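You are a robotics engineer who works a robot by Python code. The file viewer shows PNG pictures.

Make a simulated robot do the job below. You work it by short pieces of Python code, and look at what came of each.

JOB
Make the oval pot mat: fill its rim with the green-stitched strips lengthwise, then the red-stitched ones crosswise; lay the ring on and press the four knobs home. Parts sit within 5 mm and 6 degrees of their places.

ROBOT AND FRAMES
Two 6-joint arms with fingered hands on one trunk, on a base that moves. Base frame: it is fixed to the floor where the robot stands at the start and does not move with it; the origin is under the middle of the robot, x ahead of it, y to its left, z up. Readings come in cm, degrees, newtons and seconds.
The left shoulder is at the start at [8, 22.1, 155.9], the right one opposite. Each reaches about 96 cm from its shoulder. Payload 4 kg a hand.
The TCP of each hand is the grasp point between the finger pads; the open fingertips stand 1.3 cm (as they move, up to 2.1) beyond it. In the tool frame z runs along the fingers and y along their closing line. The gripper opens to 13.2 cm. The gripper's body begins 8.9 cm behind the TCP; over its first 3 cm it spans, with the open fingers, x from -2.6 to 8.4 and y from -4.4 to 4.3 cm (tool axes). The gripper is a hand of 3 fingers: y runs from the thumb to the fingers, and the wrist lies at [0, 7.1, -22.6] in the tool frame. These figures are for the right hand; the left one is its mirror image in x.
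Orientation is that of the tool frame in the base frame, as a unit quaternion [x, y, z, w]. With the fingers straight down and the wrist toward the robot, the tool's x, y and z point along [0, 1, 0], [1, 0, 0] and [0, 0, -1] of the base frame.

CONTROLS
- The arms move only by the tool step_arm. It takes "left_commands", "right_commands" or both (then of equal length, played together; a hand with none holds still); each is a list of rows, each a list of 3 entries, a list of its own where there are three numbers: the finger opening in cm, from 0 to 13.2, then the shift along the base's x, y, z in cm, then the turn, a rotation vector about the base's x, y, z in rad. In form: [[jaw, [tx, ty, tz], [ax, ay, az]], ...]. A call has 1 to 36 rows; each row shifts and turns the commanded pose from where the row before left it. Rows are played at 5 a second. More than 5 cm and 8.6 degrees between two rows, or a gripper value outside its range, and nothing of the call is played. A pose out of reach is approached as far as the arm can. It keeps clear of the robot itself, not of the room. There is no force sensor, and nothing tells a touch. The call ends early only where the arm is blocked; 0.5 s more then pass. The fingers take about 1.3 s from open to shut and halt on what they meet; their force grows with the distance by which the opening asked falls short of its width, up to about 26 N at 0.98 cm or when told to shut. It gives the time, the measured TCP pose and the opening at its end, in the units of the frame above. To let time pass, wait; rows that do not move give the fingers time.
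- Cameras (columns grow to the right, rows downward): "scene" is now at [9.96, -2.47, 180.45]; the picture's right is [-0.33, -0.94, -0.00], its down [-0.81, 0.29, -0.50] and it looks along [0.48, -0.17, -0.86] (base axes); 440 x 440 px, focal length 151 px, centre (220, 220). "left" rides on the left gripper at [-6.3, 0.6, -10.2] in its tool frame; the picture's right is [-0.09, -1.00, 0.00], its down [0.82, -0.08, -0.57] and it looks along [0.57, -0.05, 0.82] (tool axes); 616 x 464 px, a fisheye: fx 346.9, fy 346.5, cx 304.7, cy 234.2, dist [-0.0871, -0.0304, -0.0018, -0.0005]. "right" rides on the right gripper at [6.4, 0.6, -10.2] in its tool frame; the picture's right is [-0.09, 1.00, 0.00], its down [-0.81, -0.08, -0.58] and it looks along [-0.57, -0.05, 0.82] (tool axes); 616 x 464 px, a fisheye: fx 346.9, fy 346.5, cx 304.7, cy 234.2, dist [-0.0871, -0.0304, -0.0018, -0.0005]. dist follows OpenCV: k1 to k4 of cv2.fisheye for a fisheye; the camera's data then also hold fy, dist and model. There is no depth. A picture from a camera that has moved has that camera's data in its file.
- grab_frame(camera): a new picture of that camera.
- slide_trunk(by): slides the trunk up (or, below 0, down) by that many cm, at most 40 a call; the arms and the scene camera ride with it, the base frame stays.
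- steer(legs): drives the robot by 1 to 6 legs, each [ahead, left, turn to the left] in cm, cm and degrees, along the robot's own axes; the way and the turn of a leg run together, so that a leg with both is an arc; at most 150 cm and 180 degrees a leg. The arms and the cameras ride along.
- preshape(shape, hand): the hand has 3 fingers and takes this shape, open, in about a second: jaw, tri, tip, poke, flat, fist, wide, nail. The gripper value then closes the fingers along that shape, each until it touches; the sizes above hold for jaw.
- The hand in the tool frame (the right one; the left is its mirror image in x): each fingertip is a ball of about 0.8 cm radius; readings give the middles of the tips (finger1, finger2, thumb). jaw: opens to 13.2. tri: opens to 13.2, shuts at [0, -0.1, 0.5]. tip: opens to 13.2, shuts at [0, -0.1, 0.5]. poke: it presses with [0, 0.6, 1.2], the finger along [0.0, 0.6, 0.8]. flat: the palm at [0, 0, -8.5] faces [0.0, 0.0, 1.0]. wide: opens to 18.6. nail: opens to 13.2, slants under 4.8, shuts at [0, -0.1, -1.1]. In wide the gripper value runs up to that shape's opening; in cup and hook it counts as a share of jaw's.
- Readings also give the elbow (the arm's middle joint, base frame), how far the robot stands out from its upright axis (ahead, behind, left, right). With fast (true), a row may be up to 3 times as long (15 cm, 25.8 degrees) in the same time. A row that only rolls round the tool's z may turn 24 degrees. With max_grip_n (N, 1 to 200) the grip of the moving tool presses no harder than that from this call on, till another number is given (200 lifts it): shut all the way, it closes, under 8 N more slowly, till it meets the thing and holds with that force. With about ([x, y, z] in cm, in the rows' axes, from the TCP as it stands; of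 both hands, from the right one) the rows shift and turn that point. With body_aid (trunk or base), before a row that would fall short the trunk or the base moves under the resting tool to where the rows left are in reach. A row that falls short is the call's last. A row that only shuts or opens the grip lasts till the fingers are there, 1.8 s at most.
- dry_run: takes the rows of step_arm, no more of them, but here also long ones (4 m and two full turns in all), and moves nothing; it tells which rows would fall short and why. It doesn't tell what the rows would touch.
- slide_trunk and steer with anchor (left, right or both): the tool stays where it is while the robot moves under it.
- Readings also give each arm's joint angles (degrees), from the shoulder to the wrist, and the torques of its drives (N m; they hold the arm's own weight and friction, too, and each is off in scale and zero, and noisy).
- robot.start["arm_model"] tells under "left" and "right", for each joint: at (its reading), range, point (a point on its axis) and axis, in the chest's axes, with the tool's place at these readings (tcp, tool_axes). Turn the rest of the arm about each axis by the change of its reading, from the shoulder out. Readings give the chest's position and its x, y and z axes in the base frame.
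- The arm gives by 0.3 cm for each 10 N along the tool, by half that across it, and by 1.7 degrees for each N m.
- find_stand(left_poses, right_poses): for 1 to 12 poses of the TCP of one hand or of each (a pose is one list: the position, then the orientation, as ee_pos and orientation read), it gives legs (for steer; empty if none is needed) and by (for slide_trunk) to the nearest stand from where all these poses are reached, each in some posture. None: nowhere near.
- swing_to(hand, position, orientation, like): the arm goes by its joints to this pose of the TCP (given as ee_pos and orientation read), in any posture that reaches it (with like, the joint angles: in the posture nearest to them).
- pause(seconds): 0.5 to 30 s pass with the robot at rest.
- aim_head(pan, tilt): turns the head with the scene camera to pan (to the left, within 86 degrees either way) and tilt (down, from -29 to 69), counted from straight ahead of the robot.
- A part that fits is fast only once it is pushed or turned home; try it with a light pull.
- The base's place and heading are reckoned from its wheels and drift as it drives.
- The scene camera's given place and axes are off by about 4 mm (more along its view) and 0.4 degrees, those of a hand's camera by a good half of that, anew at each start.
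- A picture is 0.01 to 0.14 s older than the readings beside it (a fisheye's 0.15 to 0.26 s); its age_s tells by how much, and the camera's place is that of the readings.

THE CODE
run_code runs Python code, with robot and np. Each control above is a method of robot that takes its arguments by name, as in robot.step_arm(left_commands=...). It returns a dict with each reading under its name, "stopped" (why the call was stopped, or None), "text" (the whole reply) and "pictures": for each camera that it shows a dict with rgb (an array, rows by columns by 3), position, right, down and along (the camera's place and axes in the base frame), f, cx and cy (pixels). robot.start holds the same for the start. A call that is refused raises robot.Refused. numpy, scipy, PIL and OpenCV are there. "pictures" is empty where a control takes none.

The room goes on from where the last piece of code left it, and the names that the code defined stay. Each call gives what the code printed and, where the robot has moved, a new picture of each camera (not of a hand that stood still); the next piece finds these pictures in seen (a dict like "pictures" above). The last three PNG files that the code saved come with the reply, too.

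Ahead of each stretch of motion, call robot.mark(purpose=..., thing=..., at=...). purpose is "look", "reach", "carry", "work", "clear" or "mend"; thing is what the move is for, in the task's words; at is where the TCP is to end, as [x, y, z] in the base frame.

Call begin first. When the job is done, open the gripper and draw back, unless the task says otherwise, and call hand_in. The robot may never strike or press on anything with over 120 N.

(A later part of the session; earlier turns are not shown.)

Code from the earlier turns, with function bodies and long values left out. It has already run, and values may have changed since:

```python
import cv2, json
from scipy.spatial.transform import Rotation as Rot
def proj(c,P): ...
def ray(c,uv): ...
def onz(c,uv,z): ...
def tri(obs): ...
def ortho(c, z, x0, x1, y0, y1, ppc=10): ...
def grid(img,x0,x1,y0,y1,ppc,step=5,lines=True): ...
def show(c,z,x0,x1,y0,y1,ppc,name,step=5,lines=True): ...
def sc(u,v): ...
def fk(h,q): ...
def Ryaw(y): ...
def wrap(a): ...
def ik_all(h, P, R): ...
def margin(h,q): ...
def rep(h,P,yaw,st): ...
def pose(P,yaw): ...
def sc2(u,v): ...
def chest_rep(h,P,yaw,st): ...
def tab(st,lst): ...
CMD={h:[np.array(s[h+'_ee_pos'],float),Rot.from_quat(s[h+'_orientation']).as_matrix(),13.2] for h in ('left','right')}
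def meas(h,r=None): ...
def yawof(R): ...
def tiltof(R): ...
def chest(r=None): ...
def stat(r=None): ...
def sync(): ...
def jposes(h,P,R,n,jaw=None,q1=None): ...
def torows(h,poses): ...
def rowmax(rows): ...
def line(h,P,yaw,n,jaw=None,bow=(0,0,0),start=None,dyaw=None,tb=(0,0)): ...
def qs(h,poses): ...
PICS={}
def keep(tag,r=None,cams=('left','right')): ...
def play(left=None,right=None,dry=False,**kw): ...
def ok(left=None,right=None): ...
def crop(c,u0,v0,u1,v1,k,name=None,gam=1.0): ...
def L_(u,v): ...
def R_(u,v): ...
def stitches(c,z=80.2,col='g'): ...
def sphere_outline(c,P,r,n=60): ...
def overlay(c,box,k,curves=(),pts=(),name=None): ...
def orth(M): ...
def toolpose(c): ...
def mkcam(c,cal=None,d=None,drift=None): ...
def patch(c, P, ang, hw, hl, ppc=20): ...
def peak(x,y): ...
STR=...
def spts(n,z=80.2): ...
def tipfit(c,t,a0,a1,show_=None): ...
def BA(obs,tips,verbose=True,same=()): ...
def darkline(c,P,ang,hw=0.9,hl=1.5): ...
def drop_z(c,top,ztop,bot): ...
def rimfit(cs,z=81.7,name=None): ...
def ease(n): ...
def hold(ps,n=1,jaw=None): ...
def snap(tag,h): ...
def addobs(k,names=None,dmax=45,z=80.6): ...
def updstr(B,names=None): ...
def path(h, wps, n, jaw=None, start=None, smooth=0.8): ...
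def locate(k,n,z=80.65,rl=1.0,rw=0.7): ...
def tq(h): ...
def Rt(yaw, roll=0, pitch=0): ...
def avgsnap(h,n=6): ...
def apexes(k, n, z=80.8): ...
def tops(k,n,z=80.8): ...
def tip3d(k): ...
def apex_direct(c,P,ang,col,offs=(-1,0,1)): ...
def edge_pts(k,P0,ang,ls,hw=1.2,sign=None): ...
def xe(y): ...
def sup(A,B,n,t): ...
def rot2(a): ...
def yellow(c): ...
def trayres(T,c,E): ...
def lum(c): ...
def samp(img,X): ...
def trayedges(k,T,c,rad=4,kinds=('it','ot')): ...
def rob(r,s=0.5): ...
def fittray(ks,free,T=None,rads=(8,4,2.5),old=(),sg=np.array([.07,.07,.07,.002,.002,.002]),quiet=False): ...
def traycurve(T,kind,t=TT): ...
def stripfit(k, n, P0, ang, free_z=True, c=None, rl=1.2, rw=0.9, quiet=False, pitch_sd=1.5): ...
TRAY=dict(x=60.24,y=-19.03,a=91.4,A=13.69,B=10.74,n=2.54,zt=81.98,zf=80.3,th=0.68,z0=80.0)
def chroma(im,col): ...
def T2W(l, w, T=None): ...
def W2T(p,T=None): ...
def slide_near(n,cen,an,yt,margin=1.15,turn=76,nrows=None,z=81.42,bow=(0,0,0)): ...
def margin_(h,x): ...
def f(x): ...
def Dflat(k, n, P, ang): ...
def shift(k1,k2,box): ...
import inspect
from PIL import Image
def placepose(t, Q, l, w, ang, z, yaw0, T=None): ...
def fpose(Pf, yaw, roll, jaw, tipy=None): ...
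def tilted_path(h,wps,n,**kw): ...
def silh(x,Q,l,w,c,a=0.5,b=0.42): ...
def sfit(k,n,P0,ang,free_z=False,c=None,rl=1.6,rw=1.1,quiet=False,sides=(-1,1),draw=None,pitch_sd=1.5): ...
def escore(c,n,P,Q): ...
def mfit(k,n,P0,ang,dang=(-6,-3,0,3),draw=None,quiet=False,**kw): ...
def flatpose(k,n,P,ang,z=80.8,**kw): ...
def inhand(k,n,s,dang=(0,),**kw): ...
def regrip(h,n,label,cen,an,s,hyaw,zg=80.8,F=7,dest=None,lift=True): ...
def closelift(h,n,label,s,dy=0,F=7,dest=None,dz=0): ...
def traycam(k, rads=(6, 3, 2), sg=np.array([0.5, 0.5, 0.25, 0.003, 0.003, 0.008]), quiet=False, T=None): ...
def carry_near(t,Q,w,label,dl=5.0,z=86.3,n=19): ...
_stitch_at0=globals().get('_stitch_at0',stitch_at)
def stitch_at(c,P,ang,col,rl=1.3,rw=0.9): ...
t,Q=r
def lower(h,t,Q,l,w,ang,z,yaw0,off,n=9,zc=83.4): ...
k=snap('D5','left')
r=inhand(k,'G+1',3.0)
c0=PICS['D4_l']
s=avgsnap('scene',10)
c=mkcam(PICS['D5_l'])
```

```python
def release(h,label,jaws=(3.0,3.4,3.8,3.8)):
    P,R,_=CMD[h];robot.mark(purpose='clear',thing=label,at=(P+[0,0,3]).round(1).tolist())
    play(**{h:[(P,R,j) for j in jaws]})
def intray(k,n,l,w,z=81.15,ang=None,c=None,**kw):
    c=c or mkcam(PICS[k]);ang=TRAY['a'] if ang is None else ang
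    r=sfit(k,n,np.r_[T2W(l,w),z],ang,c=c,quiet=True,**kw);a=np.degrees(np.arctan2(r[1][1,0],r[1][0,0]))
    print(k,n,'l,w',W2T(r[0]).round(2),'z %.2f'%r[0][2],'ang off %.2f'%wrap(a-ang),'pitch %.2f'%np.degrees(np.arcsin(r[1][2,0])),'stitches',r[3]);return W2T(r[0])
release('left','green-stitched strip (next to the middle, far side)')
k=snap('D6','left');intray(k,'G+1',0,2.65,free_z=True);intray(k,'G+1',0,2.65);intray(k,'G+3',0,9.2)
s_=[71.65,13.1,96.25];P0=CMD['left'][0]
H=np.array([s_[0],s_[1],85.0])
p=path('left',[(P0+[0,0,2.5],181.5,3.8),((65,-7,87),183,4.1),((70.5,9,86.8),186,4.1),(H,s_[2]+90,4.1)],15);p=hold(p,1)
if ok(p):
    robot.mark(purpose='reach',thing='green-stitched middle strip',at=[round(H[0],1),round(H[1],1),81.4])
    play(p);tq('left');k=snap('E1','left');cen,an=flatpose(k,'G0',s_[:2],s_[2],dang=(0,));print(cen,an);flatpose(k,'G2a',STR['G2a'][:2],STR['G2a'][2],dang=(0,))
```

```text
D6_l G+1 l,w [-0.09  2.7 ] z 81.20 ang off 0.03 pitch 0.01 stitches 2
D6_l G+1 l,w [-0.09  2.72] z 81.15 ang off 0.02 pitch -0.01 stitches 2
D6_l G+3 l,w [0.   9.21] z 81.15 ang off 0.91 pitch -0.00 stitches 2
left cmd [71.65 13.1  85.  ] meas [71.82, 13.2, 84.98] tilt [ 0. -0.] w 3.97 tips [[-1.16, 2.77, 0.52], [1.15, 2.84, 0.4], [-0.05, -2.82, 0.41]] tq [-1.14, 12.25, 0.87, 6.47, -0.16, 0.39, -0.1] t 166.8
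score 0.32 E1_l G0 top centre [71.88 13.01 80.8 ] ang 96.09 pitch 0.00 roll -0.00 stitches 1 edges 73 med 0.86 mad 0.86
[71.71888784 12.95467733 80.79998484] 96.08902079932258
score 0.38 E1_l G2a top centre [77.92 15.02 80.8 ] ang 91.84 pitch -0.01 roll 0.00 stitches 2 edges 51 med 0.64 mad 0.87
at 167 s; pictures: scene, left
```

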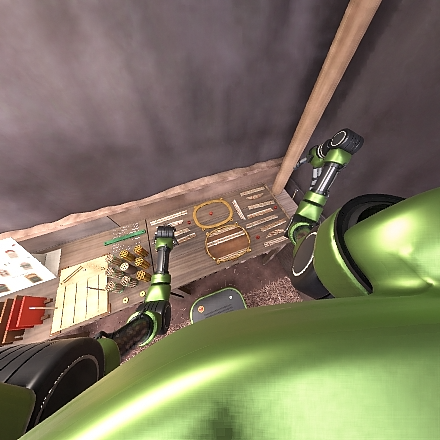

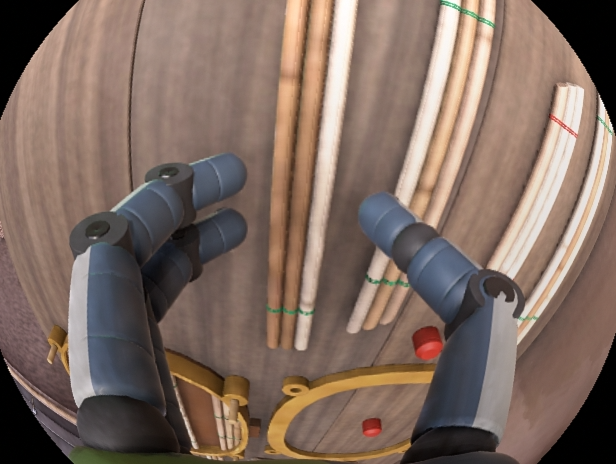

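```python
u=np.array([np.cos(np.radians(an)),np.sin(np.radians(an)),0])
slide_near('green-stitched middle strip',cen-0.25*u,an,11.0,margin=0.8,turn=79,nrows=17)
k=snap('E2','left');P=CMD['left'][0];cen,an=flatpose(k,'G0',P+[.3,0,0],165,draw='a.png');c=mkcam(PICS[k]);print(cen,an,c['tcp'],'margin',cen[0]-xe(cen[1]))
print(edge_pts(k,(xe(11),11),91.3,(3,4,5,6,8)))
```

```text
joint margin 10.8
left cmd [45.6  11.   81.42] meas [45.71, 10.81, 81.41] tilt [0.1 0.1] w 2.65 tips [[-1.17, 2.05, 0.48], [1.25, 2.15, 0.51], [0.01, -2.24, 0.38]] tq [-1.74, 1.86, 0.57, 4.59, 0.28, -0.61, -0.12] t 172.2
score 0.31 E2_l G0 top centre [45.68 10.87 80.8 ] ang 167.94 pitch -0.00 roll 0.00 stitches 1 edges 54 med 0.39 mad 0.41
[45.58759228 11.05782942 80.79998415] 167.94303052213493 [45.68464553 10.81399453 81.40923116] margin 0.7919223582035926
[[44.48, 13.99], [44.45, 14.99], [44.42, 15.99], [44.39, 16.99], [44.32, 18.99]]
at 172 s; pictures: scene, left, a.png
```

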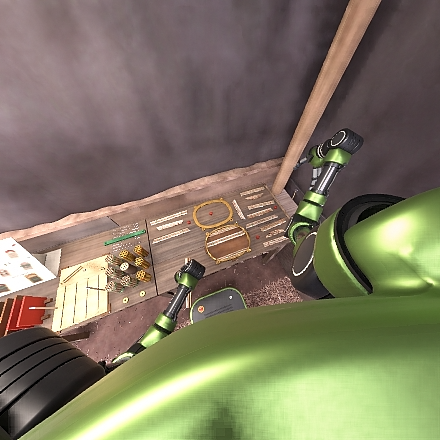

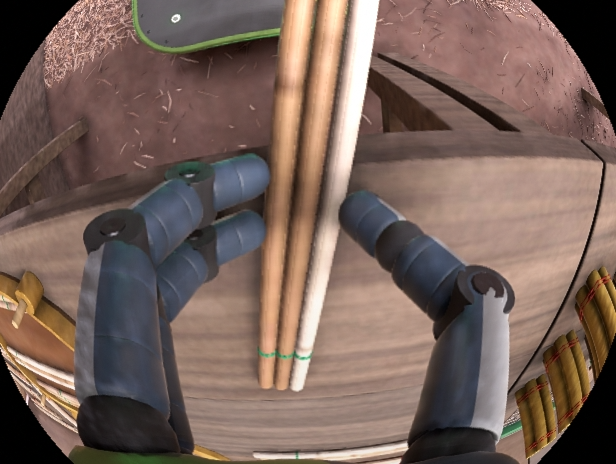

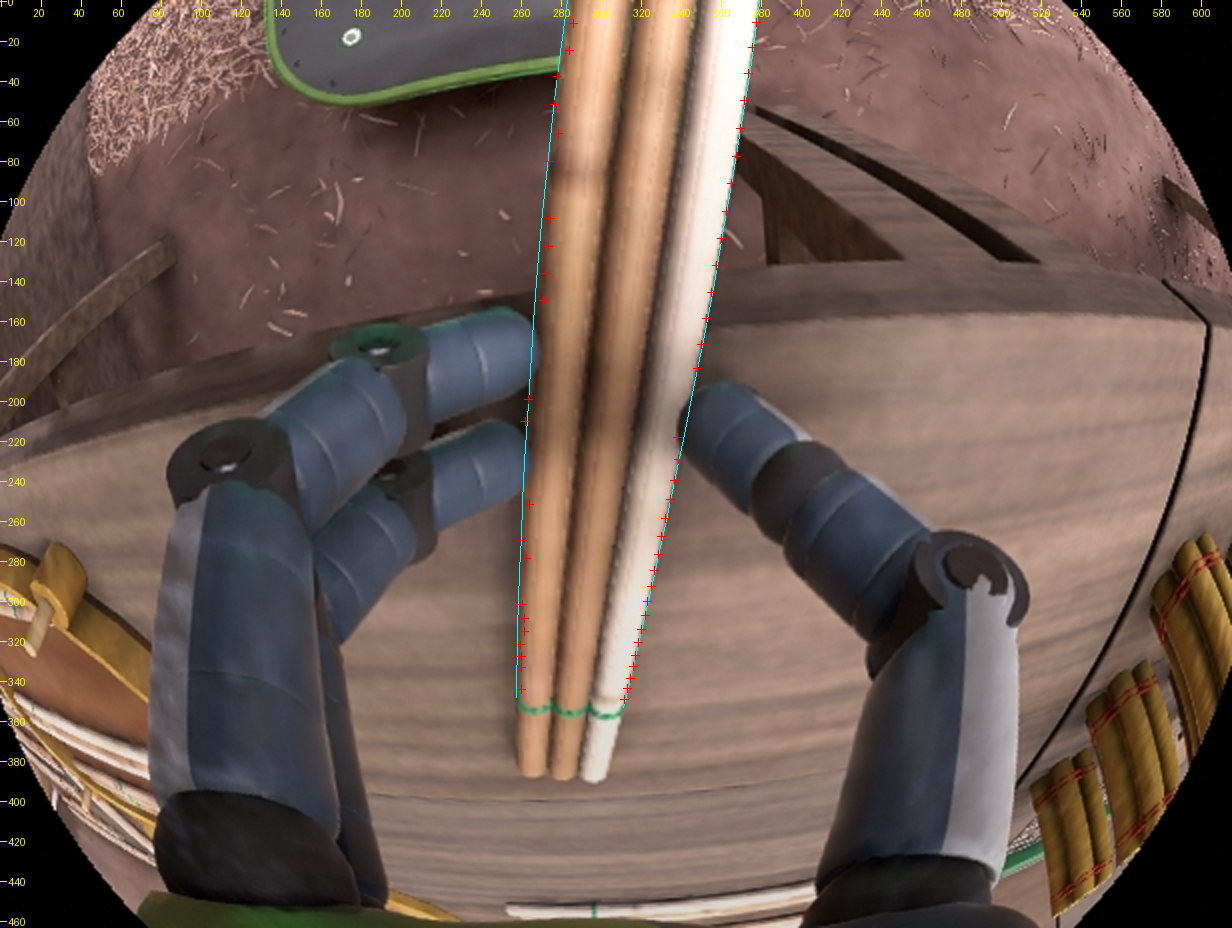

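```python
r=regrip('left','G0','green-stitched middle strip',cen,an,3.1,an+90,dest=[60,-16,82.6])
if r is not None and abs(r[0][2]+0.05)<0.3:
    t,Q=r;P,yaw=placepose(t,Q,0,-0.45,TRAY['a'],84.2,180);P[:2]-=[0.15,-0.03];P0,R0,_=CMD['left'];y0=yawof(R0)%360
    p=path('left',[(P0+[.6,-.2,2.0],y0-5,0),((49.5,3.5,86.8),222,0),(P+[-0.5,3,2.3],yaw+1,0),(P,yaw,0)],22);p=hold(p,1)
    print('margin',min(margin_('left',x) for x in qs('left',p)))
    if ok(p):
        play(p);tq('left');k=snap('E3','left');r=inhand(k,'G0',3.1);c=mkcam(PICS[k]);print(W2T(c['tcp']+c['R']@r[0]));intray(k,'G+1',-0.1,2.7)
```

```text
left cmd [42.56 11.71 80.8 ] meas [42.63, 11.51, 80.89] tilt [0.  0.1] w 3.88 tips [[-1.22, 2.71, 0.56], [1.21, 2.77, 0.52], [0.01, -2.77, 0.47]] tq [-1.02, 1.07, 0.29, 5.76, -0.38, -0.39, -0.04] t 174.9
tmp_l G0 in hand: top centre (tool) [ 3.23 -0.    0.37] yaw off 0.62 pitch 1.93 roll 0.30 stitches 2
left cmd [42.56 11.71 80.8 ] meas [42.62, 11.48, 80.82] tilt [ 0.1 -0. ] w 2.86 tips [[-1.09, 2.22, 0.49], [1.2, 2.18, 0.5], [-0.01, -2.07, 0.27]] tq [-1.05, 1.99, 0.66, 5.52, -0.31, -0.44, -0.06] t 176.8
tmp1_l G0 in hand: top centre (tool) [ 3.22 -0.02  0.26] yaw off 0.45 pitch 1.79 roll -2.05 stitches 2
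left cmd [42.56 11.71 81.8 ] meas [42.62, 11.75, 81.82] tilt [ 0. -0.] w 2.73 tips [[-1.17, 2.07, 0.47], [1.17, 2.09, 0.4], [-0.01, -2.07, 0.27]] tq [-1.14, 1.97, 1.15, 5.8, -0.44, -0.5, -0.02] t 177.8
tmp2_l G0 in hand: top centre (tool) [ 3.22  0.05 -0.  ] yaw off -0.02 pitch 0.57 roll -3.26 stitches 2
margin -2.6
left hand would fall short: row 14, 15, 16, 17, 18, 19, 20, 21, 22, 23 (row 14: joint 6 at its end (1 is at the shoulder); short by 2.4 cm and 12.0 degrees; another posture of the arm reaches the last pose; with body_aid the robot looks for a place from which the rows are in reach)
left fingertips at the last pose, as now bent (base frame): [[61.2, -14.0, 83.7], [58.8, -13.6, 83.7], [59.2, -18.0, 83.9]]
at 178 s; pictures: scene, left
```

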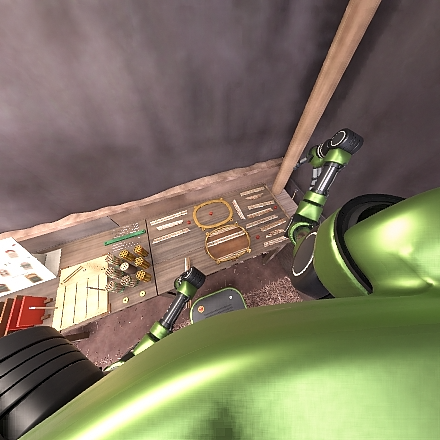

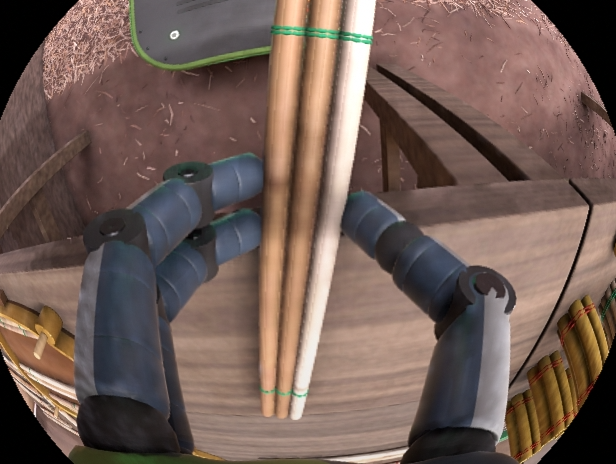

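```python
for x,q in zip(p,qs('left',p)): print(x[0].round(1),round(yawof(x[1])),np.round(q).astype(int),round(margin_('left',q),1))
stat()
```

```text
[42.7 11.7 82.2] -105 [ -47  -20    0  104  -34 -105  -61   50] 10.4
[42.8 11.6 82.7] -109 [ -47  -21    0  105  -35 -103  -64   50] 11.9
[43.  11.5 83.3] -114 [ -48  -22    0  107  -37 -101  -69   49] 14.0
[43.4 11.2 83.9] -121 [-48 -22   0 108 -38 -98 -74  48] 17.0
[44.2 10.1 84.3] -130 [-49 -22   0 109 -39 -94 -81  48] 21.3
[45.2  8.9 84.8] -139 [-49 -22   0 109 -40 -88 -88  48] 26.5
[46.3  7.6 85.3] -150 [-49 -21   0 110 -40 -82 -97  48] 32.6
[47.4  6.2 85.8] -161 [ -49  -20    0  110  -38  -76 -107   47] 36.9
[48.5  4.8 86.3] -172 [ -47  -20    0  110  -34  -69 -118   47] 36.6
[49.7  3.2 86.7] 176 [ -46  -18    0  110  -29  -63 -131   47] 36.9
[51.   0.9 86.8] 165 [ -45  -16    0  108  -22  -58 -144   48] 27.6
[52.3 -1.3 86.7] 153 [ -43  -13    0  106  -13  -55 -159   49] 12.9
[53.7 -3.6 86.7] 142 [ -42   -9    0  102   -3  -53 -175   51] -2.6
[55.  -5.8 86.6] 131 [-41  -6   0  99   6 -54 170  53] 1.7
[56.2 -7.9 86.6] 120 [-40  -1   0  94  15 -56 156  54] 15.7
[ 57.4 -10.   86.6] 110 [-40   3   0  89  22 -58 144  56] 28.1
[ 58.5 -11.8  86.5] 100 [-40   7   0  84  28 -62 133  58] 38.7
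[ 59.1 -13.2  86.1] 93 [-40  10   0  80  32 -64 126  60] 46.3
[ 59.3 -14.1  85.5] 89 [-40  12   0  76  34 -65 121  61] 50.2
[ 59.4 -14.8  85. ] 85 [-40  14   0  73  35 -66 117  62] 49.5
[ 59.5 -15.4  84.5] 82 [-40  15   0  70  36 -66 113  63] 48.9
[ 59.6 -15.8  84.2] 80 [-40  17   0  68  37 -67 110  64] 48.4
[ 59.6 -15.8  84.2] 80 [-40  17   0  68  37 -67 110  64] 48.4
left [42.62 11.75 81.82] yaw -102.1 tilt [ 0. -0.] w 2.73 q [-47.0, -20.4, 0.0, 103.4, -33.2, -105.8, -57.4]
right [ 66.35 -61.39 118.08] yaw 179.9 tilt [-0.2  0.1] w 13.18 q [48.5, 35.4, 0.0, 97.2, 29.3, -101.9, 145.5]
t 177.8 chest [16.85, 0.27, 148.73] base [16.39, 0.2, -0.1] stopped None
at 178 s; pictures: none, as the robot has not moved
```

```python
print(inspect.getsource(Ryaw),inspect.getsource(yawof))
R0=np.array([[0,1,0],[1,0,0],[0,0,-1.]])
# list the global names the helpers depend on, so that I keep clear of them
import types,dis
used=set()
def names(co):
    s={i.argval for i in dis.get_instructions(co) if i.opname=='LOAD_GLOBAL'}
    for k in co.co_consts:
        if isinstance(k,types.CodeType): s|=names(k)
    return s
for n_,f_ in list(globals().items()):
    if isinstance(f_,types.FunctionType) and f_.__code__.co_filename.startswith('code'): used|=names(f_.__code__)
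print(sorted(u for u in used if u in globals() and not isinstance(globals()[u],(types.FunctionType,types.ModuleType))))
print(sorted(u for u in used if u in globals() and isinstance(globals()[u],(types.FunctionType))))
print(yawof(CMD['left'][1]),CMD['left'][0])
```

```text
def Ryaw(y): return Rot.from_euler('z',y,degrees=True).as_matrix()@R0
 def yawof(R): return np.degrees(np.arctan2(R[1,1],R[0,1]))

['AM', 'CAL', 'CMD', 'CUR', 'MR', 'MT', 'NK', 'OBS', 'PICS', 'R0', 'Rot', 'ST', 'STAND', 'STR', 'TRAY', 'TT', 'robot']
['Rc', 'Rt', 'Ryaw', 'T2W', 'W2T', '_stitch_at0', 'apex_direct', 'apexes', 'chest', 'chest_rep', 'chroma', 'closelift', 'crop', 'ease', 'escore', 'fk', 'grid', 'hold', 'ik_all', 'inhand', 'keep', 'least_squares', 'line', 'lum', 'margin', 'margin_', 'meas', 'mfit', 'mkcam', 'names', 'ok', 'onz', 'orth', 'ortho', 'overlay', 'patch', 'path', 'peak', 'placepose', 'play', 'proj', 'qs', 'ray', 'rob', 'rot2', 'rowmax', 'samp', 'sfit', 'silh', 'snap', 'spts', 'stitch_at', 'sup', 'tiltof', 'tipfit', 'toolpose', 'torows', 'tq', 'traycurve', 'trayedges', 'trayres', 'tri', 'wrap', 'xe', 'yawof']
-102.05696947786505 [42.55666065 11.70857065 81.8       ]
at 178 s; pictures: none, as the robot has not moved
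```

```python
def carry_near(t,Q,w,label,z=84.2,n=22):
    P,yaw=placepose(t,Q,0,w,TRAY['a'],z,180);P[:2]-=[0.15,-0.03];P0=CMD['left'][0];y0=yawof(CMD['left'][1])%360
    p=path('left',[(P0+[.6,-.2,2.0],y0-5,0),((49.5,3.5,86.8),222,0),(P+[-0.5,3,86.5-z],yaw+1,0),(P,yaw,0)],n);p=hold(p,1)
    print('margin',min(margin_('left',x) for x in qs('left',p)),P,yaw)
    if not ok(p): return
    robot.mark(purpose='carry',thing=label,at=[round(P[0],1),round(P[1],1),82.6])
    play(p);tq('left');return True
r=inhand('tmp2_l','G0',3.2);t,Q=r
if carry_near(t,Q,-0.45,'green-stitched middle strip'):
    k=snap('E3','left');r=inhand(k,'G0',3.1);c=mkcam(PICS[k]);print(W2T(c['tcp']+c['R']@r[0]));intray(k,'G+1',-0.1,2.7)
```

```text
tmp2_l G0 in hand: top centre (tool) [ 3.22  0.05 -0.  ] yaw off -0.02 pitch 0.57 roll -3.26 stitches 2
margin 9.2 [ 59.56163494 -15.81036543  84.2       ] 181.56938267467785
left cmd [ 59.56 -15.81  84.2 ] meas [59.66, -15.99, 84.19] tilt [0.2 0. ] w 2.67 tips [[-1.17, 2.07, 0.47], [1.17, 2.09, 0.4], [-0.05, -2.23, 0.34]] tq [-1.03, 14.8, 0.75, 6.74, -0.23, 0.02, 0.0] t 182.9
E3_l G0 in hand: top centre (tool) [ 3.2  -0.08 -0.6 ] yaw off -0.54 pitch -3.25 roll -0.71 stitches 2
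[-0.14162963 -0.46725776]
E3_l G+1 l,w [-0.09  2.81] z 81.15 ang off 0.43 pitch -0.02 stitches 2
at 183 s; pictures: scene, left
```

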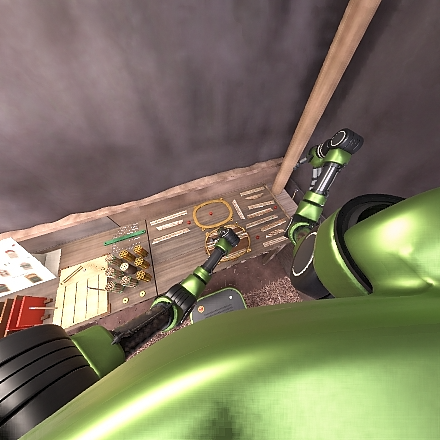

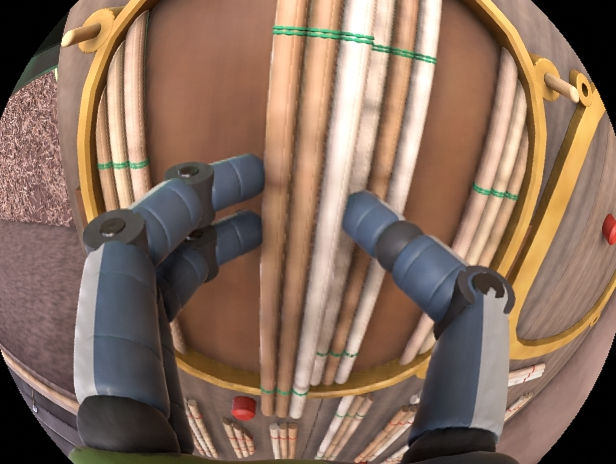

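```python
def down(h,dP,z,n=4,dyaw=0):
    P0,R,j=CMD[h];P=P0+[dP[0],dP[1],0];R1=Rot.from_euler('z',dyaw,degrees=True).as_matrix()@R
    p=[(np.r_[P[:2],P0[2]+(z-P0[2])*ease((i+1)/n)],R1,j) for i in range(n)];play(**{h:hold(p,1)});tq(h)
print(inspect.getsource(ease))
down('left',(0,0.08),82.5)
k=snap('E4','left');c=dict(PICS[k]);c['rgb']=avgsnap('left',6);crop(c,230,350,370,440,8,'a.png');crop(c,250,0,470,90,5,'b.png')
```

```text
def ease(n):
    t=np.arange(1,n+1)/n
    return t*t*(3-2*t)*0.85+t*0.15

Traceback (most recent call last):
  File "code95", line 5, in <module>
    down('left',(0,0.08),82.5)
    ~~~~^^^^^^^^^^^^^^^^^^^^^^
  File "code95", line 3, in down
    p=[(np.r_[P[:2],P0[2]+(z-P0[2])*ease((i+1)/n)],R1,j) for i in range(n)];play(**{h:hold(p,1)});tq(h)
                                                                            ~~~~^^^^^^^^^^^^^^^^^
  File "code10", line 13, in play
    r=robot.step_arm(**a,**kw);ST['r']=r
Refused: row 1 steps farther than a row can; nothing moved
at 183 s; pictures: scene
```

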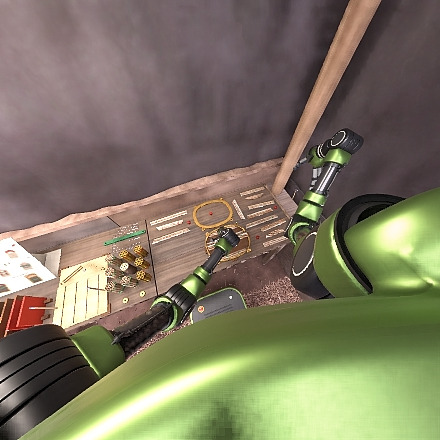

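```python
_play0=globals().get('_play0',play)
def play(left=None,right=None,zmin=80.4,**kw):
    for ps in (left,right):
        for P,R,j in ps or []:
            assert np.shape(P)==(3,) and P[2]>=zmin and -R[2,2]>0.3,('guard',P)
    return _play0(left=left,right=right,**kw)
def down(h,dP,z,n=4,dyaw=0,**kw):
    P0,R,j=CMD[h];P=P0+[dP[0],dP[1],0];R1=Rot.from_euler('z',dyaw,degrees=True).as_matrix()@R
    p=[(np.r_[P[:2],P0[2]+(z-P0[2])*u],R1,j) for u in ease(n)];play(**{h:hold(p,1)},**kw);tq(h)
print(CMD['left'][0])
down('left',(0,0.08),82.5)
k=snap('E4','left');c=dict(PICS[k]);c['rgb']=avgsnap('left',6);crop(c,230,350,370,440,8,'a.png');crop(c,250,0,470,90,5,'b.png')
```

```text
[ 59.56163494 -15.81036543  84.2       ]
left cmd [ 59.56 -15.73  82.5 ] meas [59.67, -15.8, 82.7] tilt [ 0.5 -0.2] w 2.73 tips [[-1.17, 2.07, 0.47], [1.17, 2.09, 0.4], [-0.05, -2.1, 0.31]] tq [-1.5, 12.8, 0.59, 4.24, 0.04, 0.26, 0.11] t 184.0
at 184 s; pictures: scene, left, a.png, b.png
```

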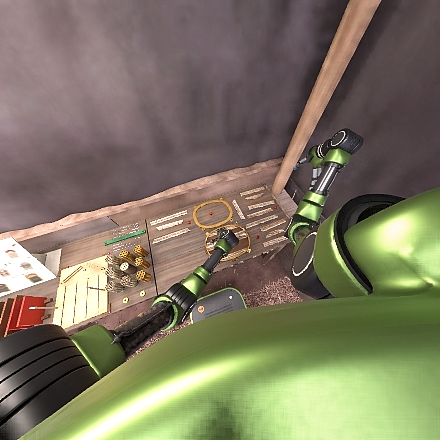

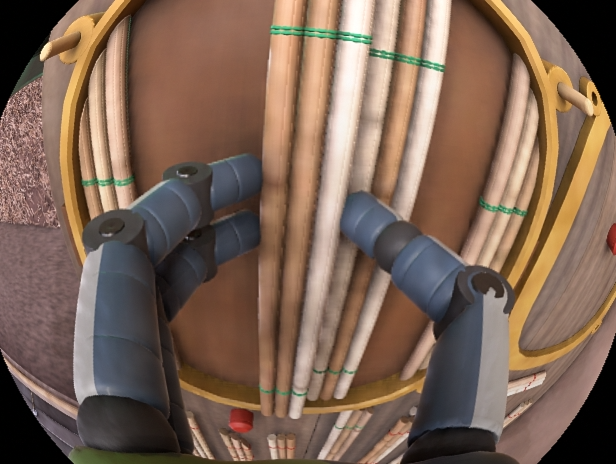

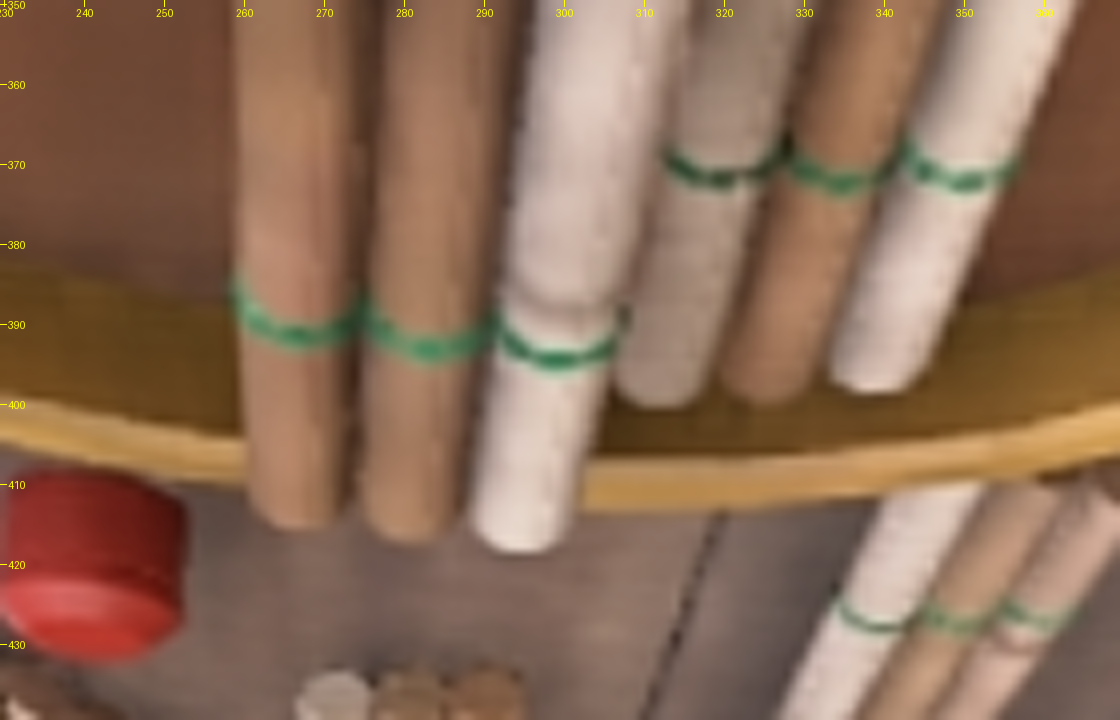

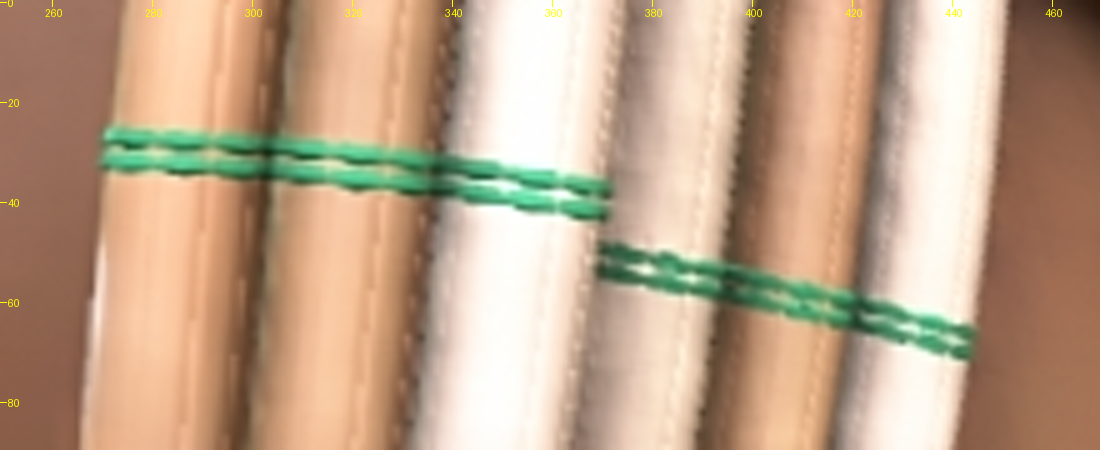

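```python
k='E4_l';PICS[k]['rgb']=avgsnap('left',8);c=mkcam(PICS[k]);print(c['tcp'])
r0=stripfit('tmp2_l','G0',mkcam(PICS['tmp2_l'])['tcp']+mkcam(PICS['tmp2_l'])['R']@[3.2,0,0],167.9,rl=0.6,rw=0.5)
r1=stripfit(k,'G0',c['tcp']+c['R']@[3.2,0,0],91.5,rl=0.5,rw=0.3)
def st2(c,uv,z): return W2T(onz(c,np.array(uv,float),z)).round(2)
print('G0 near stitch',st2(c,(320,33),82.7),'far',st2(c,(283.5,393),82.7),'end',st2(c,(281,417),82.7),st2(c,(294.5,418.3),82.7))
print('G+1 near',st2(c,(409,59.5),81.15),'far',st2(c,(334.5,372.3),81.15),'ends',st2(c,(312,400.3),81.15),st2(c,(339,398.3),81.15))
print('rim inner',st2(c,(305,406.8),81.97),st2(c,(258,404.5),81.97),'outer',st2(c,(305,413.5),81.97),'foot',st2(c,(255,386),80.35))
c2=mkcam(PICS['D6_l']);print('D6',c2['tcp'])
c3=mkcam(PICS['D1_l']);print('G0 flat: stitch',onz(c3,np.array([398,305.]),80.8),'end',onz(c3,np.array([386.5,343.]),80.8))
c3=mkcam(PICS['E2_l']);print('G0 flat: stitch',onz(c3,np.array([285.5,357.]),80.8),'end',onz(c3,np.array([282,390.]),80.8))
crop(PICS['E2_l'],240,335,330,400,10,'a.png');crop(PICS[k],300,150,440,290,7,'b.png')
s=avgsnap('scene',10);Image.fromarray(cv2.resize(s[205:285,185:275],None,fx=10,fy=10,interpolation=cv2.INTER_CUBIC)).save('c.png')
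```

```text
[ 59.59725145 -15.83385902  82.72919734]
tmp2_l G0 top centre [45.74 11.01 81.82] ang 167.87 pitch 0.70 roll -3.14 rms 0.48
E4_l G0 top centre [ 59.62 -19.06  82.62] ang 91.44 pitch 1.21 roll -2.60 rms 0.59
G0 near stitch [ 9.49 -0.58] far [-9.69 -0.57] end [-13.84  -0.58] [-13.98   0.4 ]
G+1 near [9.02 2.64] far [-9.36  2.65] ends [-13.73   1.68] [-13.33   3.65]
rim inner [-13.27   1.11] [-13.35  -2.28] outer [-14.58   1.23] foot [-13.33  -2.6 ]
D6 [ 62.78148306 -16.09643144  81.85726264]
G0 flat: stitch [72.44849849  3.71942978 80.8       ] end [73.09948221 -0.30687524 80.8       ]
G0 flat: stitch [54.99372535  8.94683983 80.8       ] end [58.98942954  8.15374609 80.8       ]
at 184 s; pictures: a.png, b.png, c.png
```

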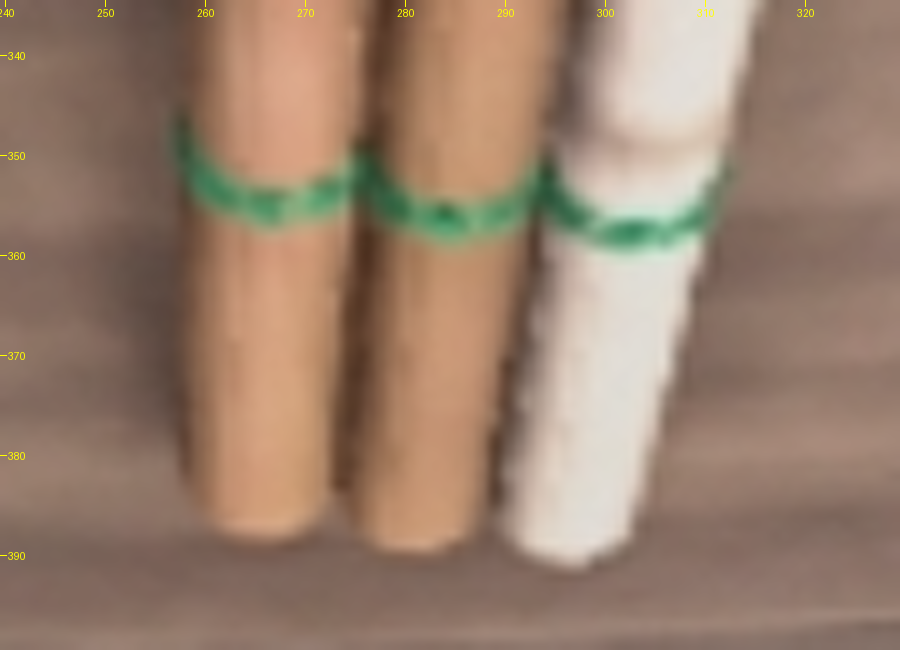

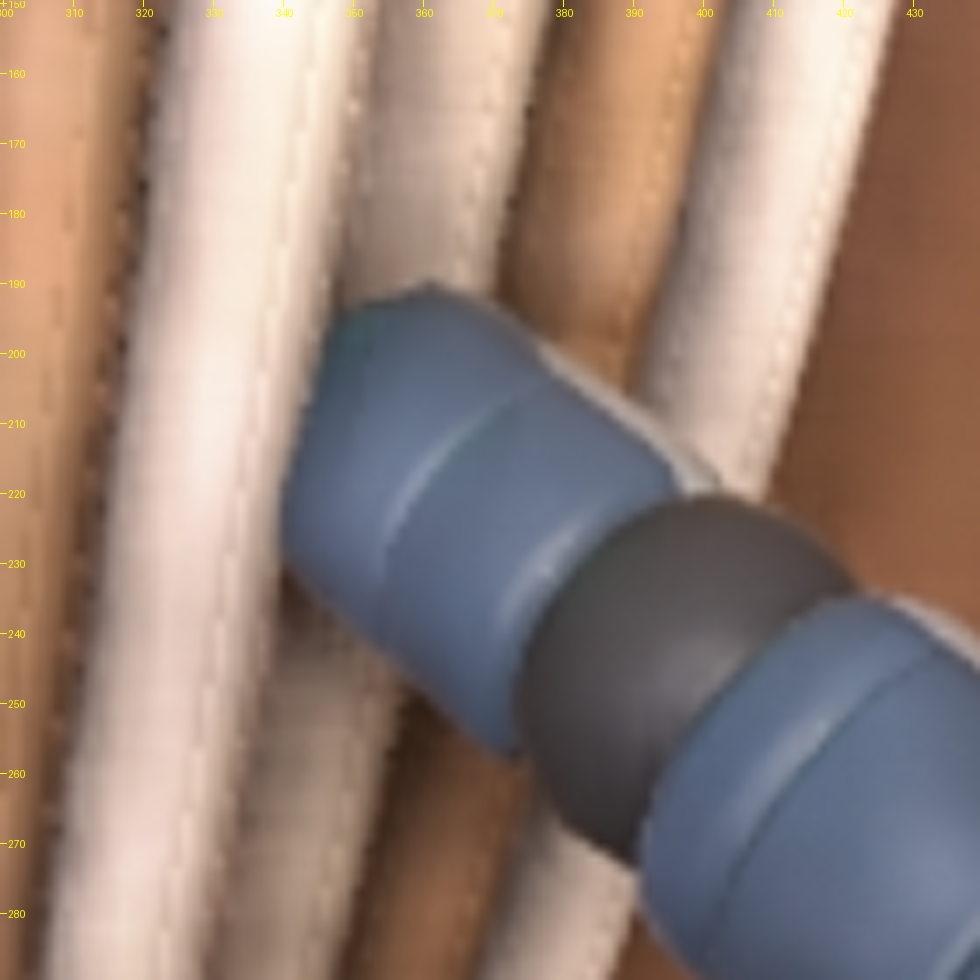

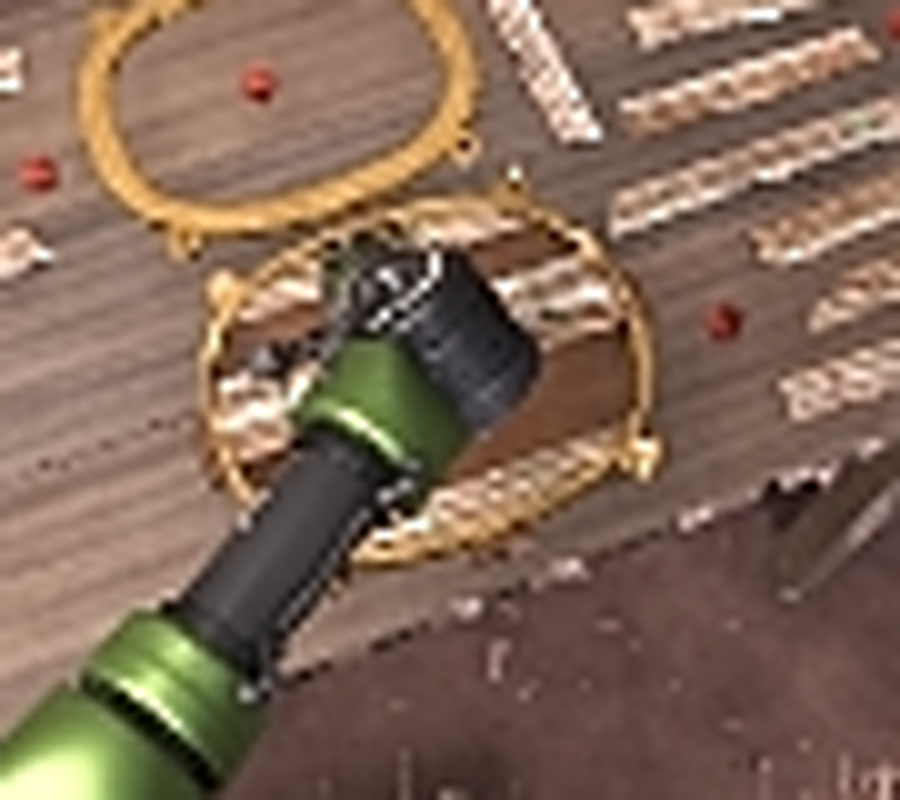

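```python
a=crop(PICS['E3_l'],320,170,420,270,7);b=crop(PICS['E4_l'],320,170,420,270,7);im=Image.new('RGB',(1400,700));im.paste(a,(0,0));im.paste(b,(700,0));im.save('a.png')
a=crop(PICS['E3_l'],190,140,290,260,6);b=crop(PICS['E4_l'],190,140,290,260,6);im=Image.new('RGB',(1200,720));im.paste(a,(0,0));im.paste(b,(600,0));im.save('b.png')
a=crop(PICS['E3_l'],245,370,325,430,9);b=crop(PICS['E4_l'],245,370,325,430,9);im=Image.new('RGB',(1440,540));im.paste(a,(0,0));im.paste(b,(720,0));im.save('c.png')
for k in ('E3_l','E4_l'):
    c=mkcam(PICS[k]);r1=stripfit(k,'G0',c['tcp']+c['R']@[3.2,0,0],91.5,rl=0.45,rw=0.3);print(c['R'].T@(r1[0]-c['tcp']))
    r1=stripfit(k,'G+1',np.r_[T2W(-0.1,2.7),81.2],91.5,rl=0.3,rw=0.3)
```

```text
E3_l G0 top centre [ 59.76 -19.2   84.88] ang 90.81 pitch -3.50 roll -1.06 rms 0.93
[ 3.197082   -0.10529382 -0.65289031]
E3_l G+1 top centre [ 62.99 -19.04  81.15] ang 91.81 pitch 1.30 roll -2.94 rms 5.08
E4_l G0 top centre [ 59.62 -19.06  82.63] ang 91.44 pitch 1.16 roll -2.60 rms 0.58
[3.22852847 0.06113906 0.11168945]
E4_l G+1 top centre [ 63.06 -19.11  80.93] ang 91.39 pitch 1.59 roll 1.69 rms 1.52
at 184 s; pictures: a.png, b.png, c.png
```

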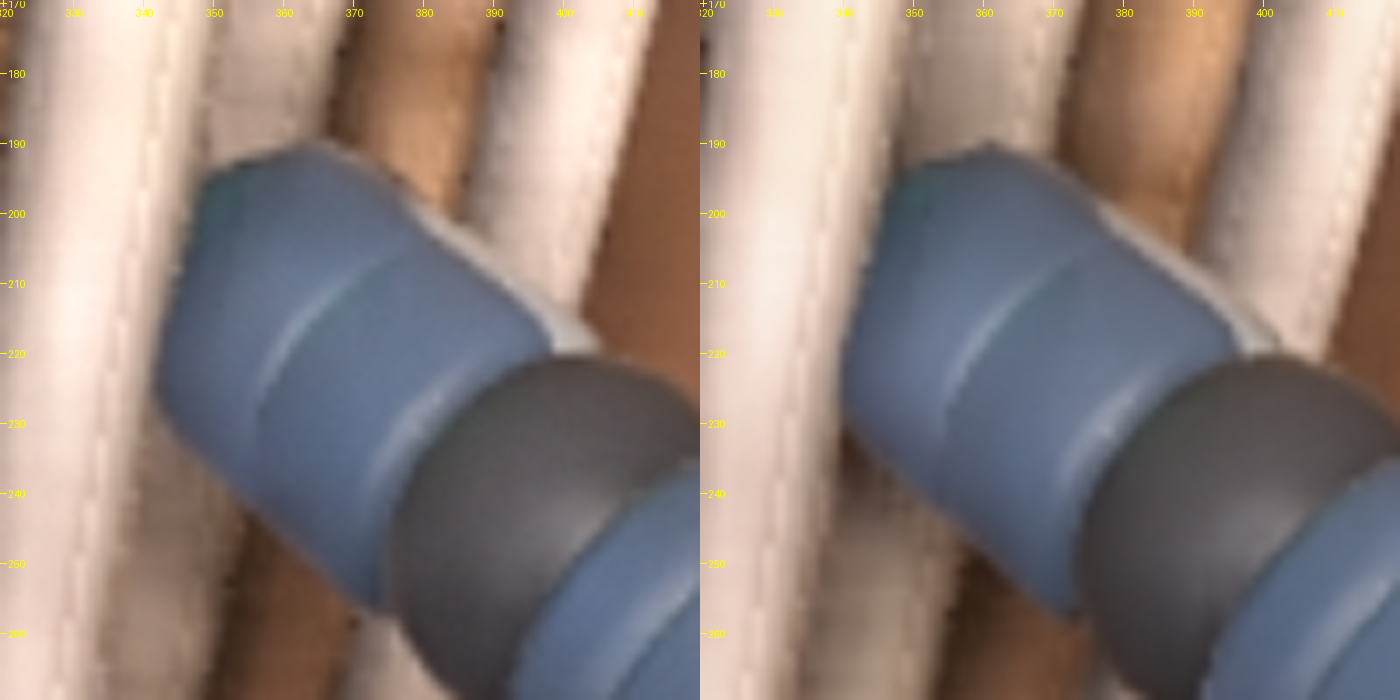

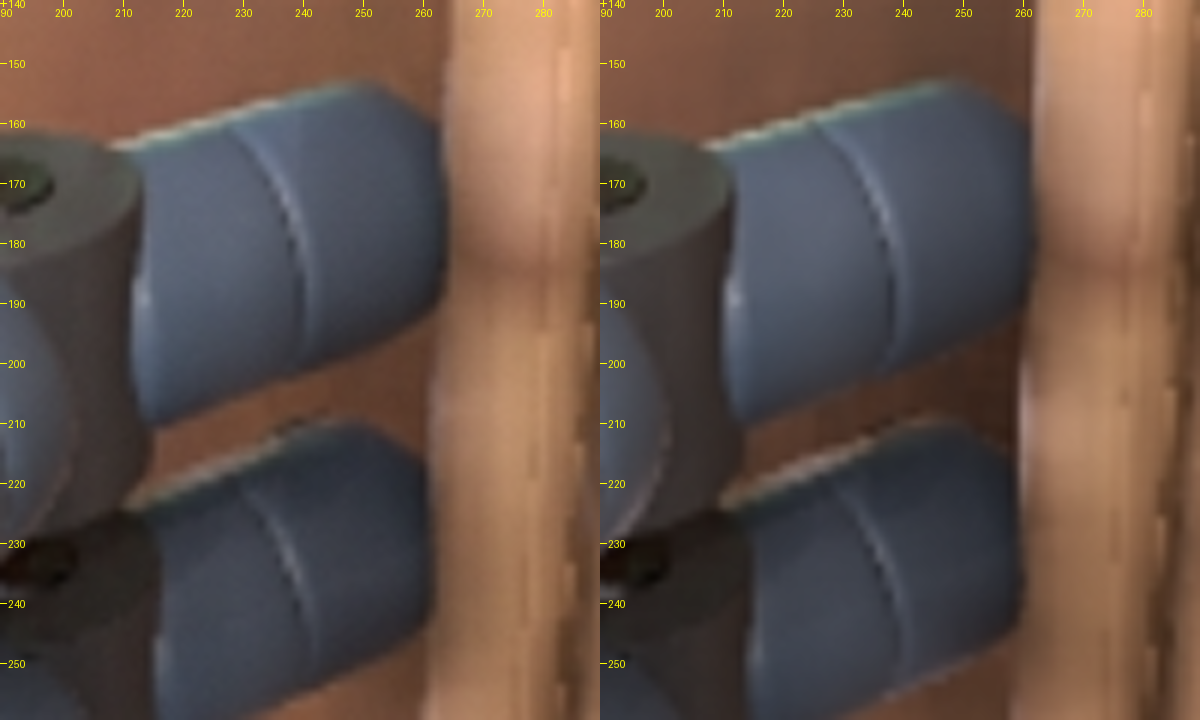

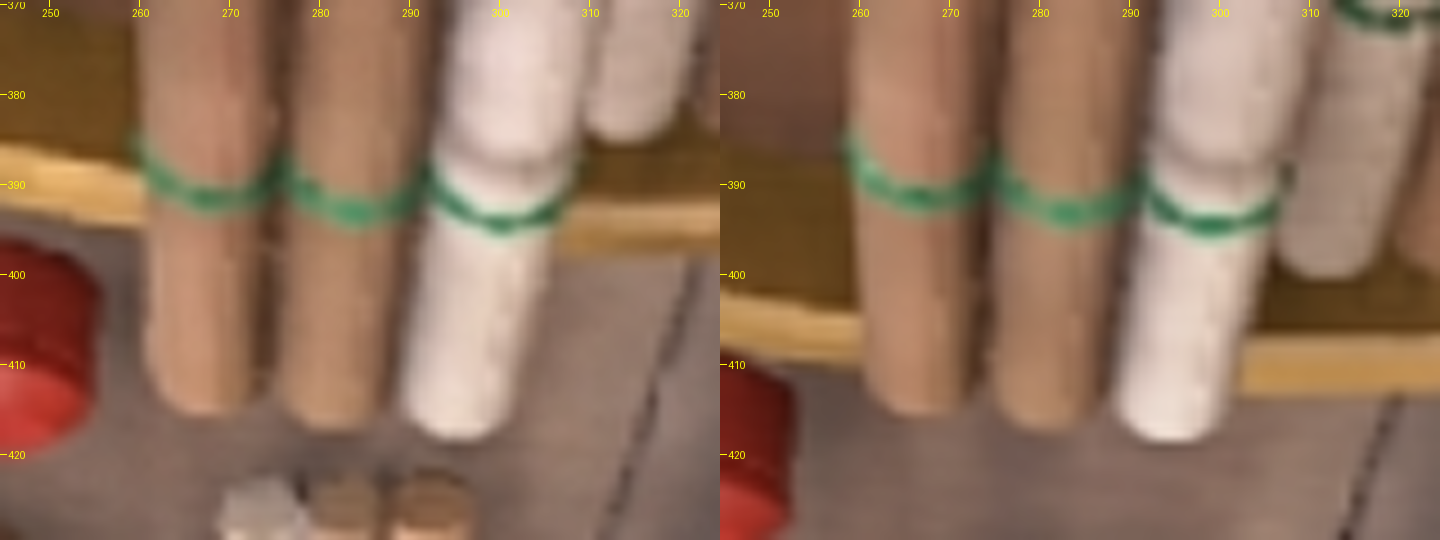

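```python
P,R,_=CMD['left'];P=P+[0,0,0.2];robot.mark(purpose='clear',thing='green-stitched middle strip',at=(P+[0,0,3]).round(1).tolist())
play([(P,R,0),(P,R,3.0),(P,R,3.4),(P,R,3.8),(P,R,3.8)]);tq('left')
k=snap('E5','left');PICS[k]['rgb']=avgsnap('left',4);intray(k,'G0',0,-0.5,81.2,rl=0.45,rw=0.3,sides=(1,));intray(k,'G+1',-0.1,2.7,81.2,rl=0.3,rw=0.3,sides=(-1,));crop(PICS[k],230,350,370,440,8,'a.png')
```

```text
left cmd [ 59.56 -15.73  82.7 ] meas [59.7, -15.86, 82.62] tilt [ 0.3 -0.2] w 3.81 tips [[-1.12, 2.69, 0.59], [1.2, 2.69, 0.47], [-0.01, -2.67, 0.38]] tq [-0.9, 13.42, 0.51, 5.66, -0.27, -0.04, -0.03] t 186.0
E5_l G0 l,w [ 0.1  -0.64] z 81.20 ang off 0.27 pitch 0.00 stitches 2
E5_l G+1 l,w [-0.06  2.67] z 81.20 ang off -0.10 pitch 0.01 stitches 2
at 186 s; pictures: scene, left, a.png
```

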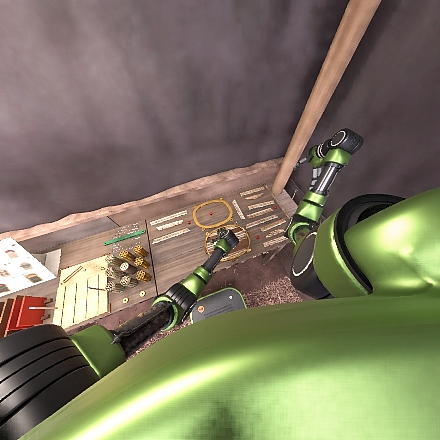

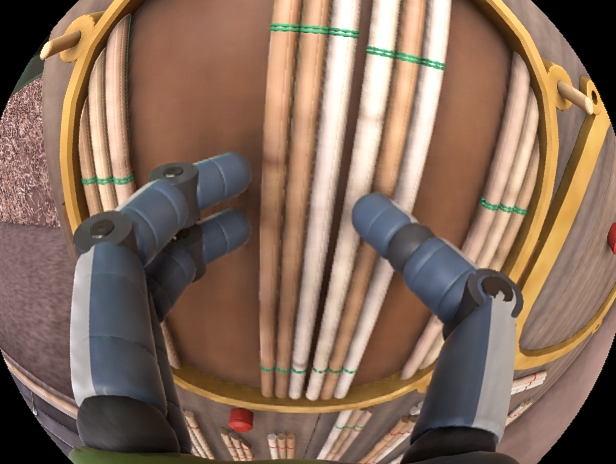

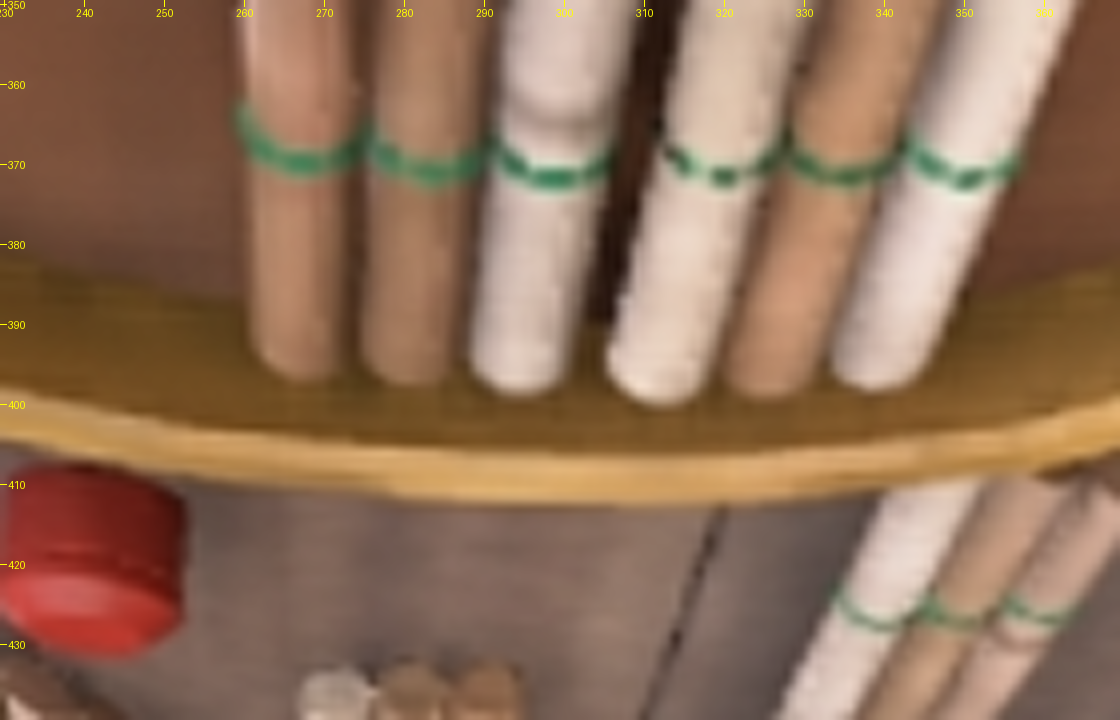

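```python
def goto_hover(h,n,label,s_,via,nrows=16,jaw=4.1,yaw=None):
    P0=CMD[h][0];y0=yawof(CMD[h][1]);H=np.array([s_[0],s_[1],85.0]);yaw=s_[2]+90 if yaw is None else yaw;dy=wrap(yaw-y0)
    wps=[(P0+[0,0,2.5],y0,CMD[h][2])]+[(v,y0+dy*(i+1)/(len(via)+0.3),jaw) for i,v in enumerate(via)]+[(H,yaw,jaw)]
    p=hold(path(h,wps,nrows),1)
    if not ok(**{h:p}): raise RuntimeError('not in reach')
    robot.mark(purpose='reach',thing=label,at=[round(H[0],1),round(H[1],1),81.4])
    play(**{h:p});tq(h);k=snap('hov',h);return flatpose(k,n,s_[:2],s_[2],dang=(0,))
lab='green-stitched strip (second from the far end)'
cen,an=goto_hover('left','G2a',lab,[77.7,14.9,91.85],[(64,-7,87.3),(76,11,86.8)],nrows=17);print(cen,an)
flatpose('hov_l','R3a',STR['R3a'][:2],STR['R3a'][2]);flatpose('hov_l','G-1',STR['G-1'][:2],STR['G-1'][2],dang=(0,))
PICS['F1_l']=PICS['hov_l']
```

```text
left cmd [77.7 14.9 85. ] meas [77.81, 14.96, 84.94] tilt [ 0.  -0.2] w 4.01 tips [[-1.21, 2.85, 0.6], [1.2, 2.8, 0.51], [-0.03, -2.89, 0.35]] tq [-1.3, 14.0, 0.41, 6.82, -0.07, 0.45, 0.04] t 189.9
score 0.35 hov_l G2a top centre [77.79 15.16 80.8 ] ang 92.24 pitch -0.00 roll 0.00 stitches 1 edges 64 med 1.14 mad 1.14
[77.67260908 15.12573083 80.79997727] 92.2355549854799
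score 0.28 hov_l R3a top centre [85.97 14.18 80.8 ] ang 90.43 pitch 0.00 roll -0.00 stitches 1 edges 37 med 0.42 mad 0.51
score 0.27 hov_l G-1 top centre [92.33 13.86 80.8 ] ang 93.15 pitch 0.00 roll 0.00 stitches 1 edges 61 med 0.38 mad 0.38
at 190 s; pictures: scene, left
```

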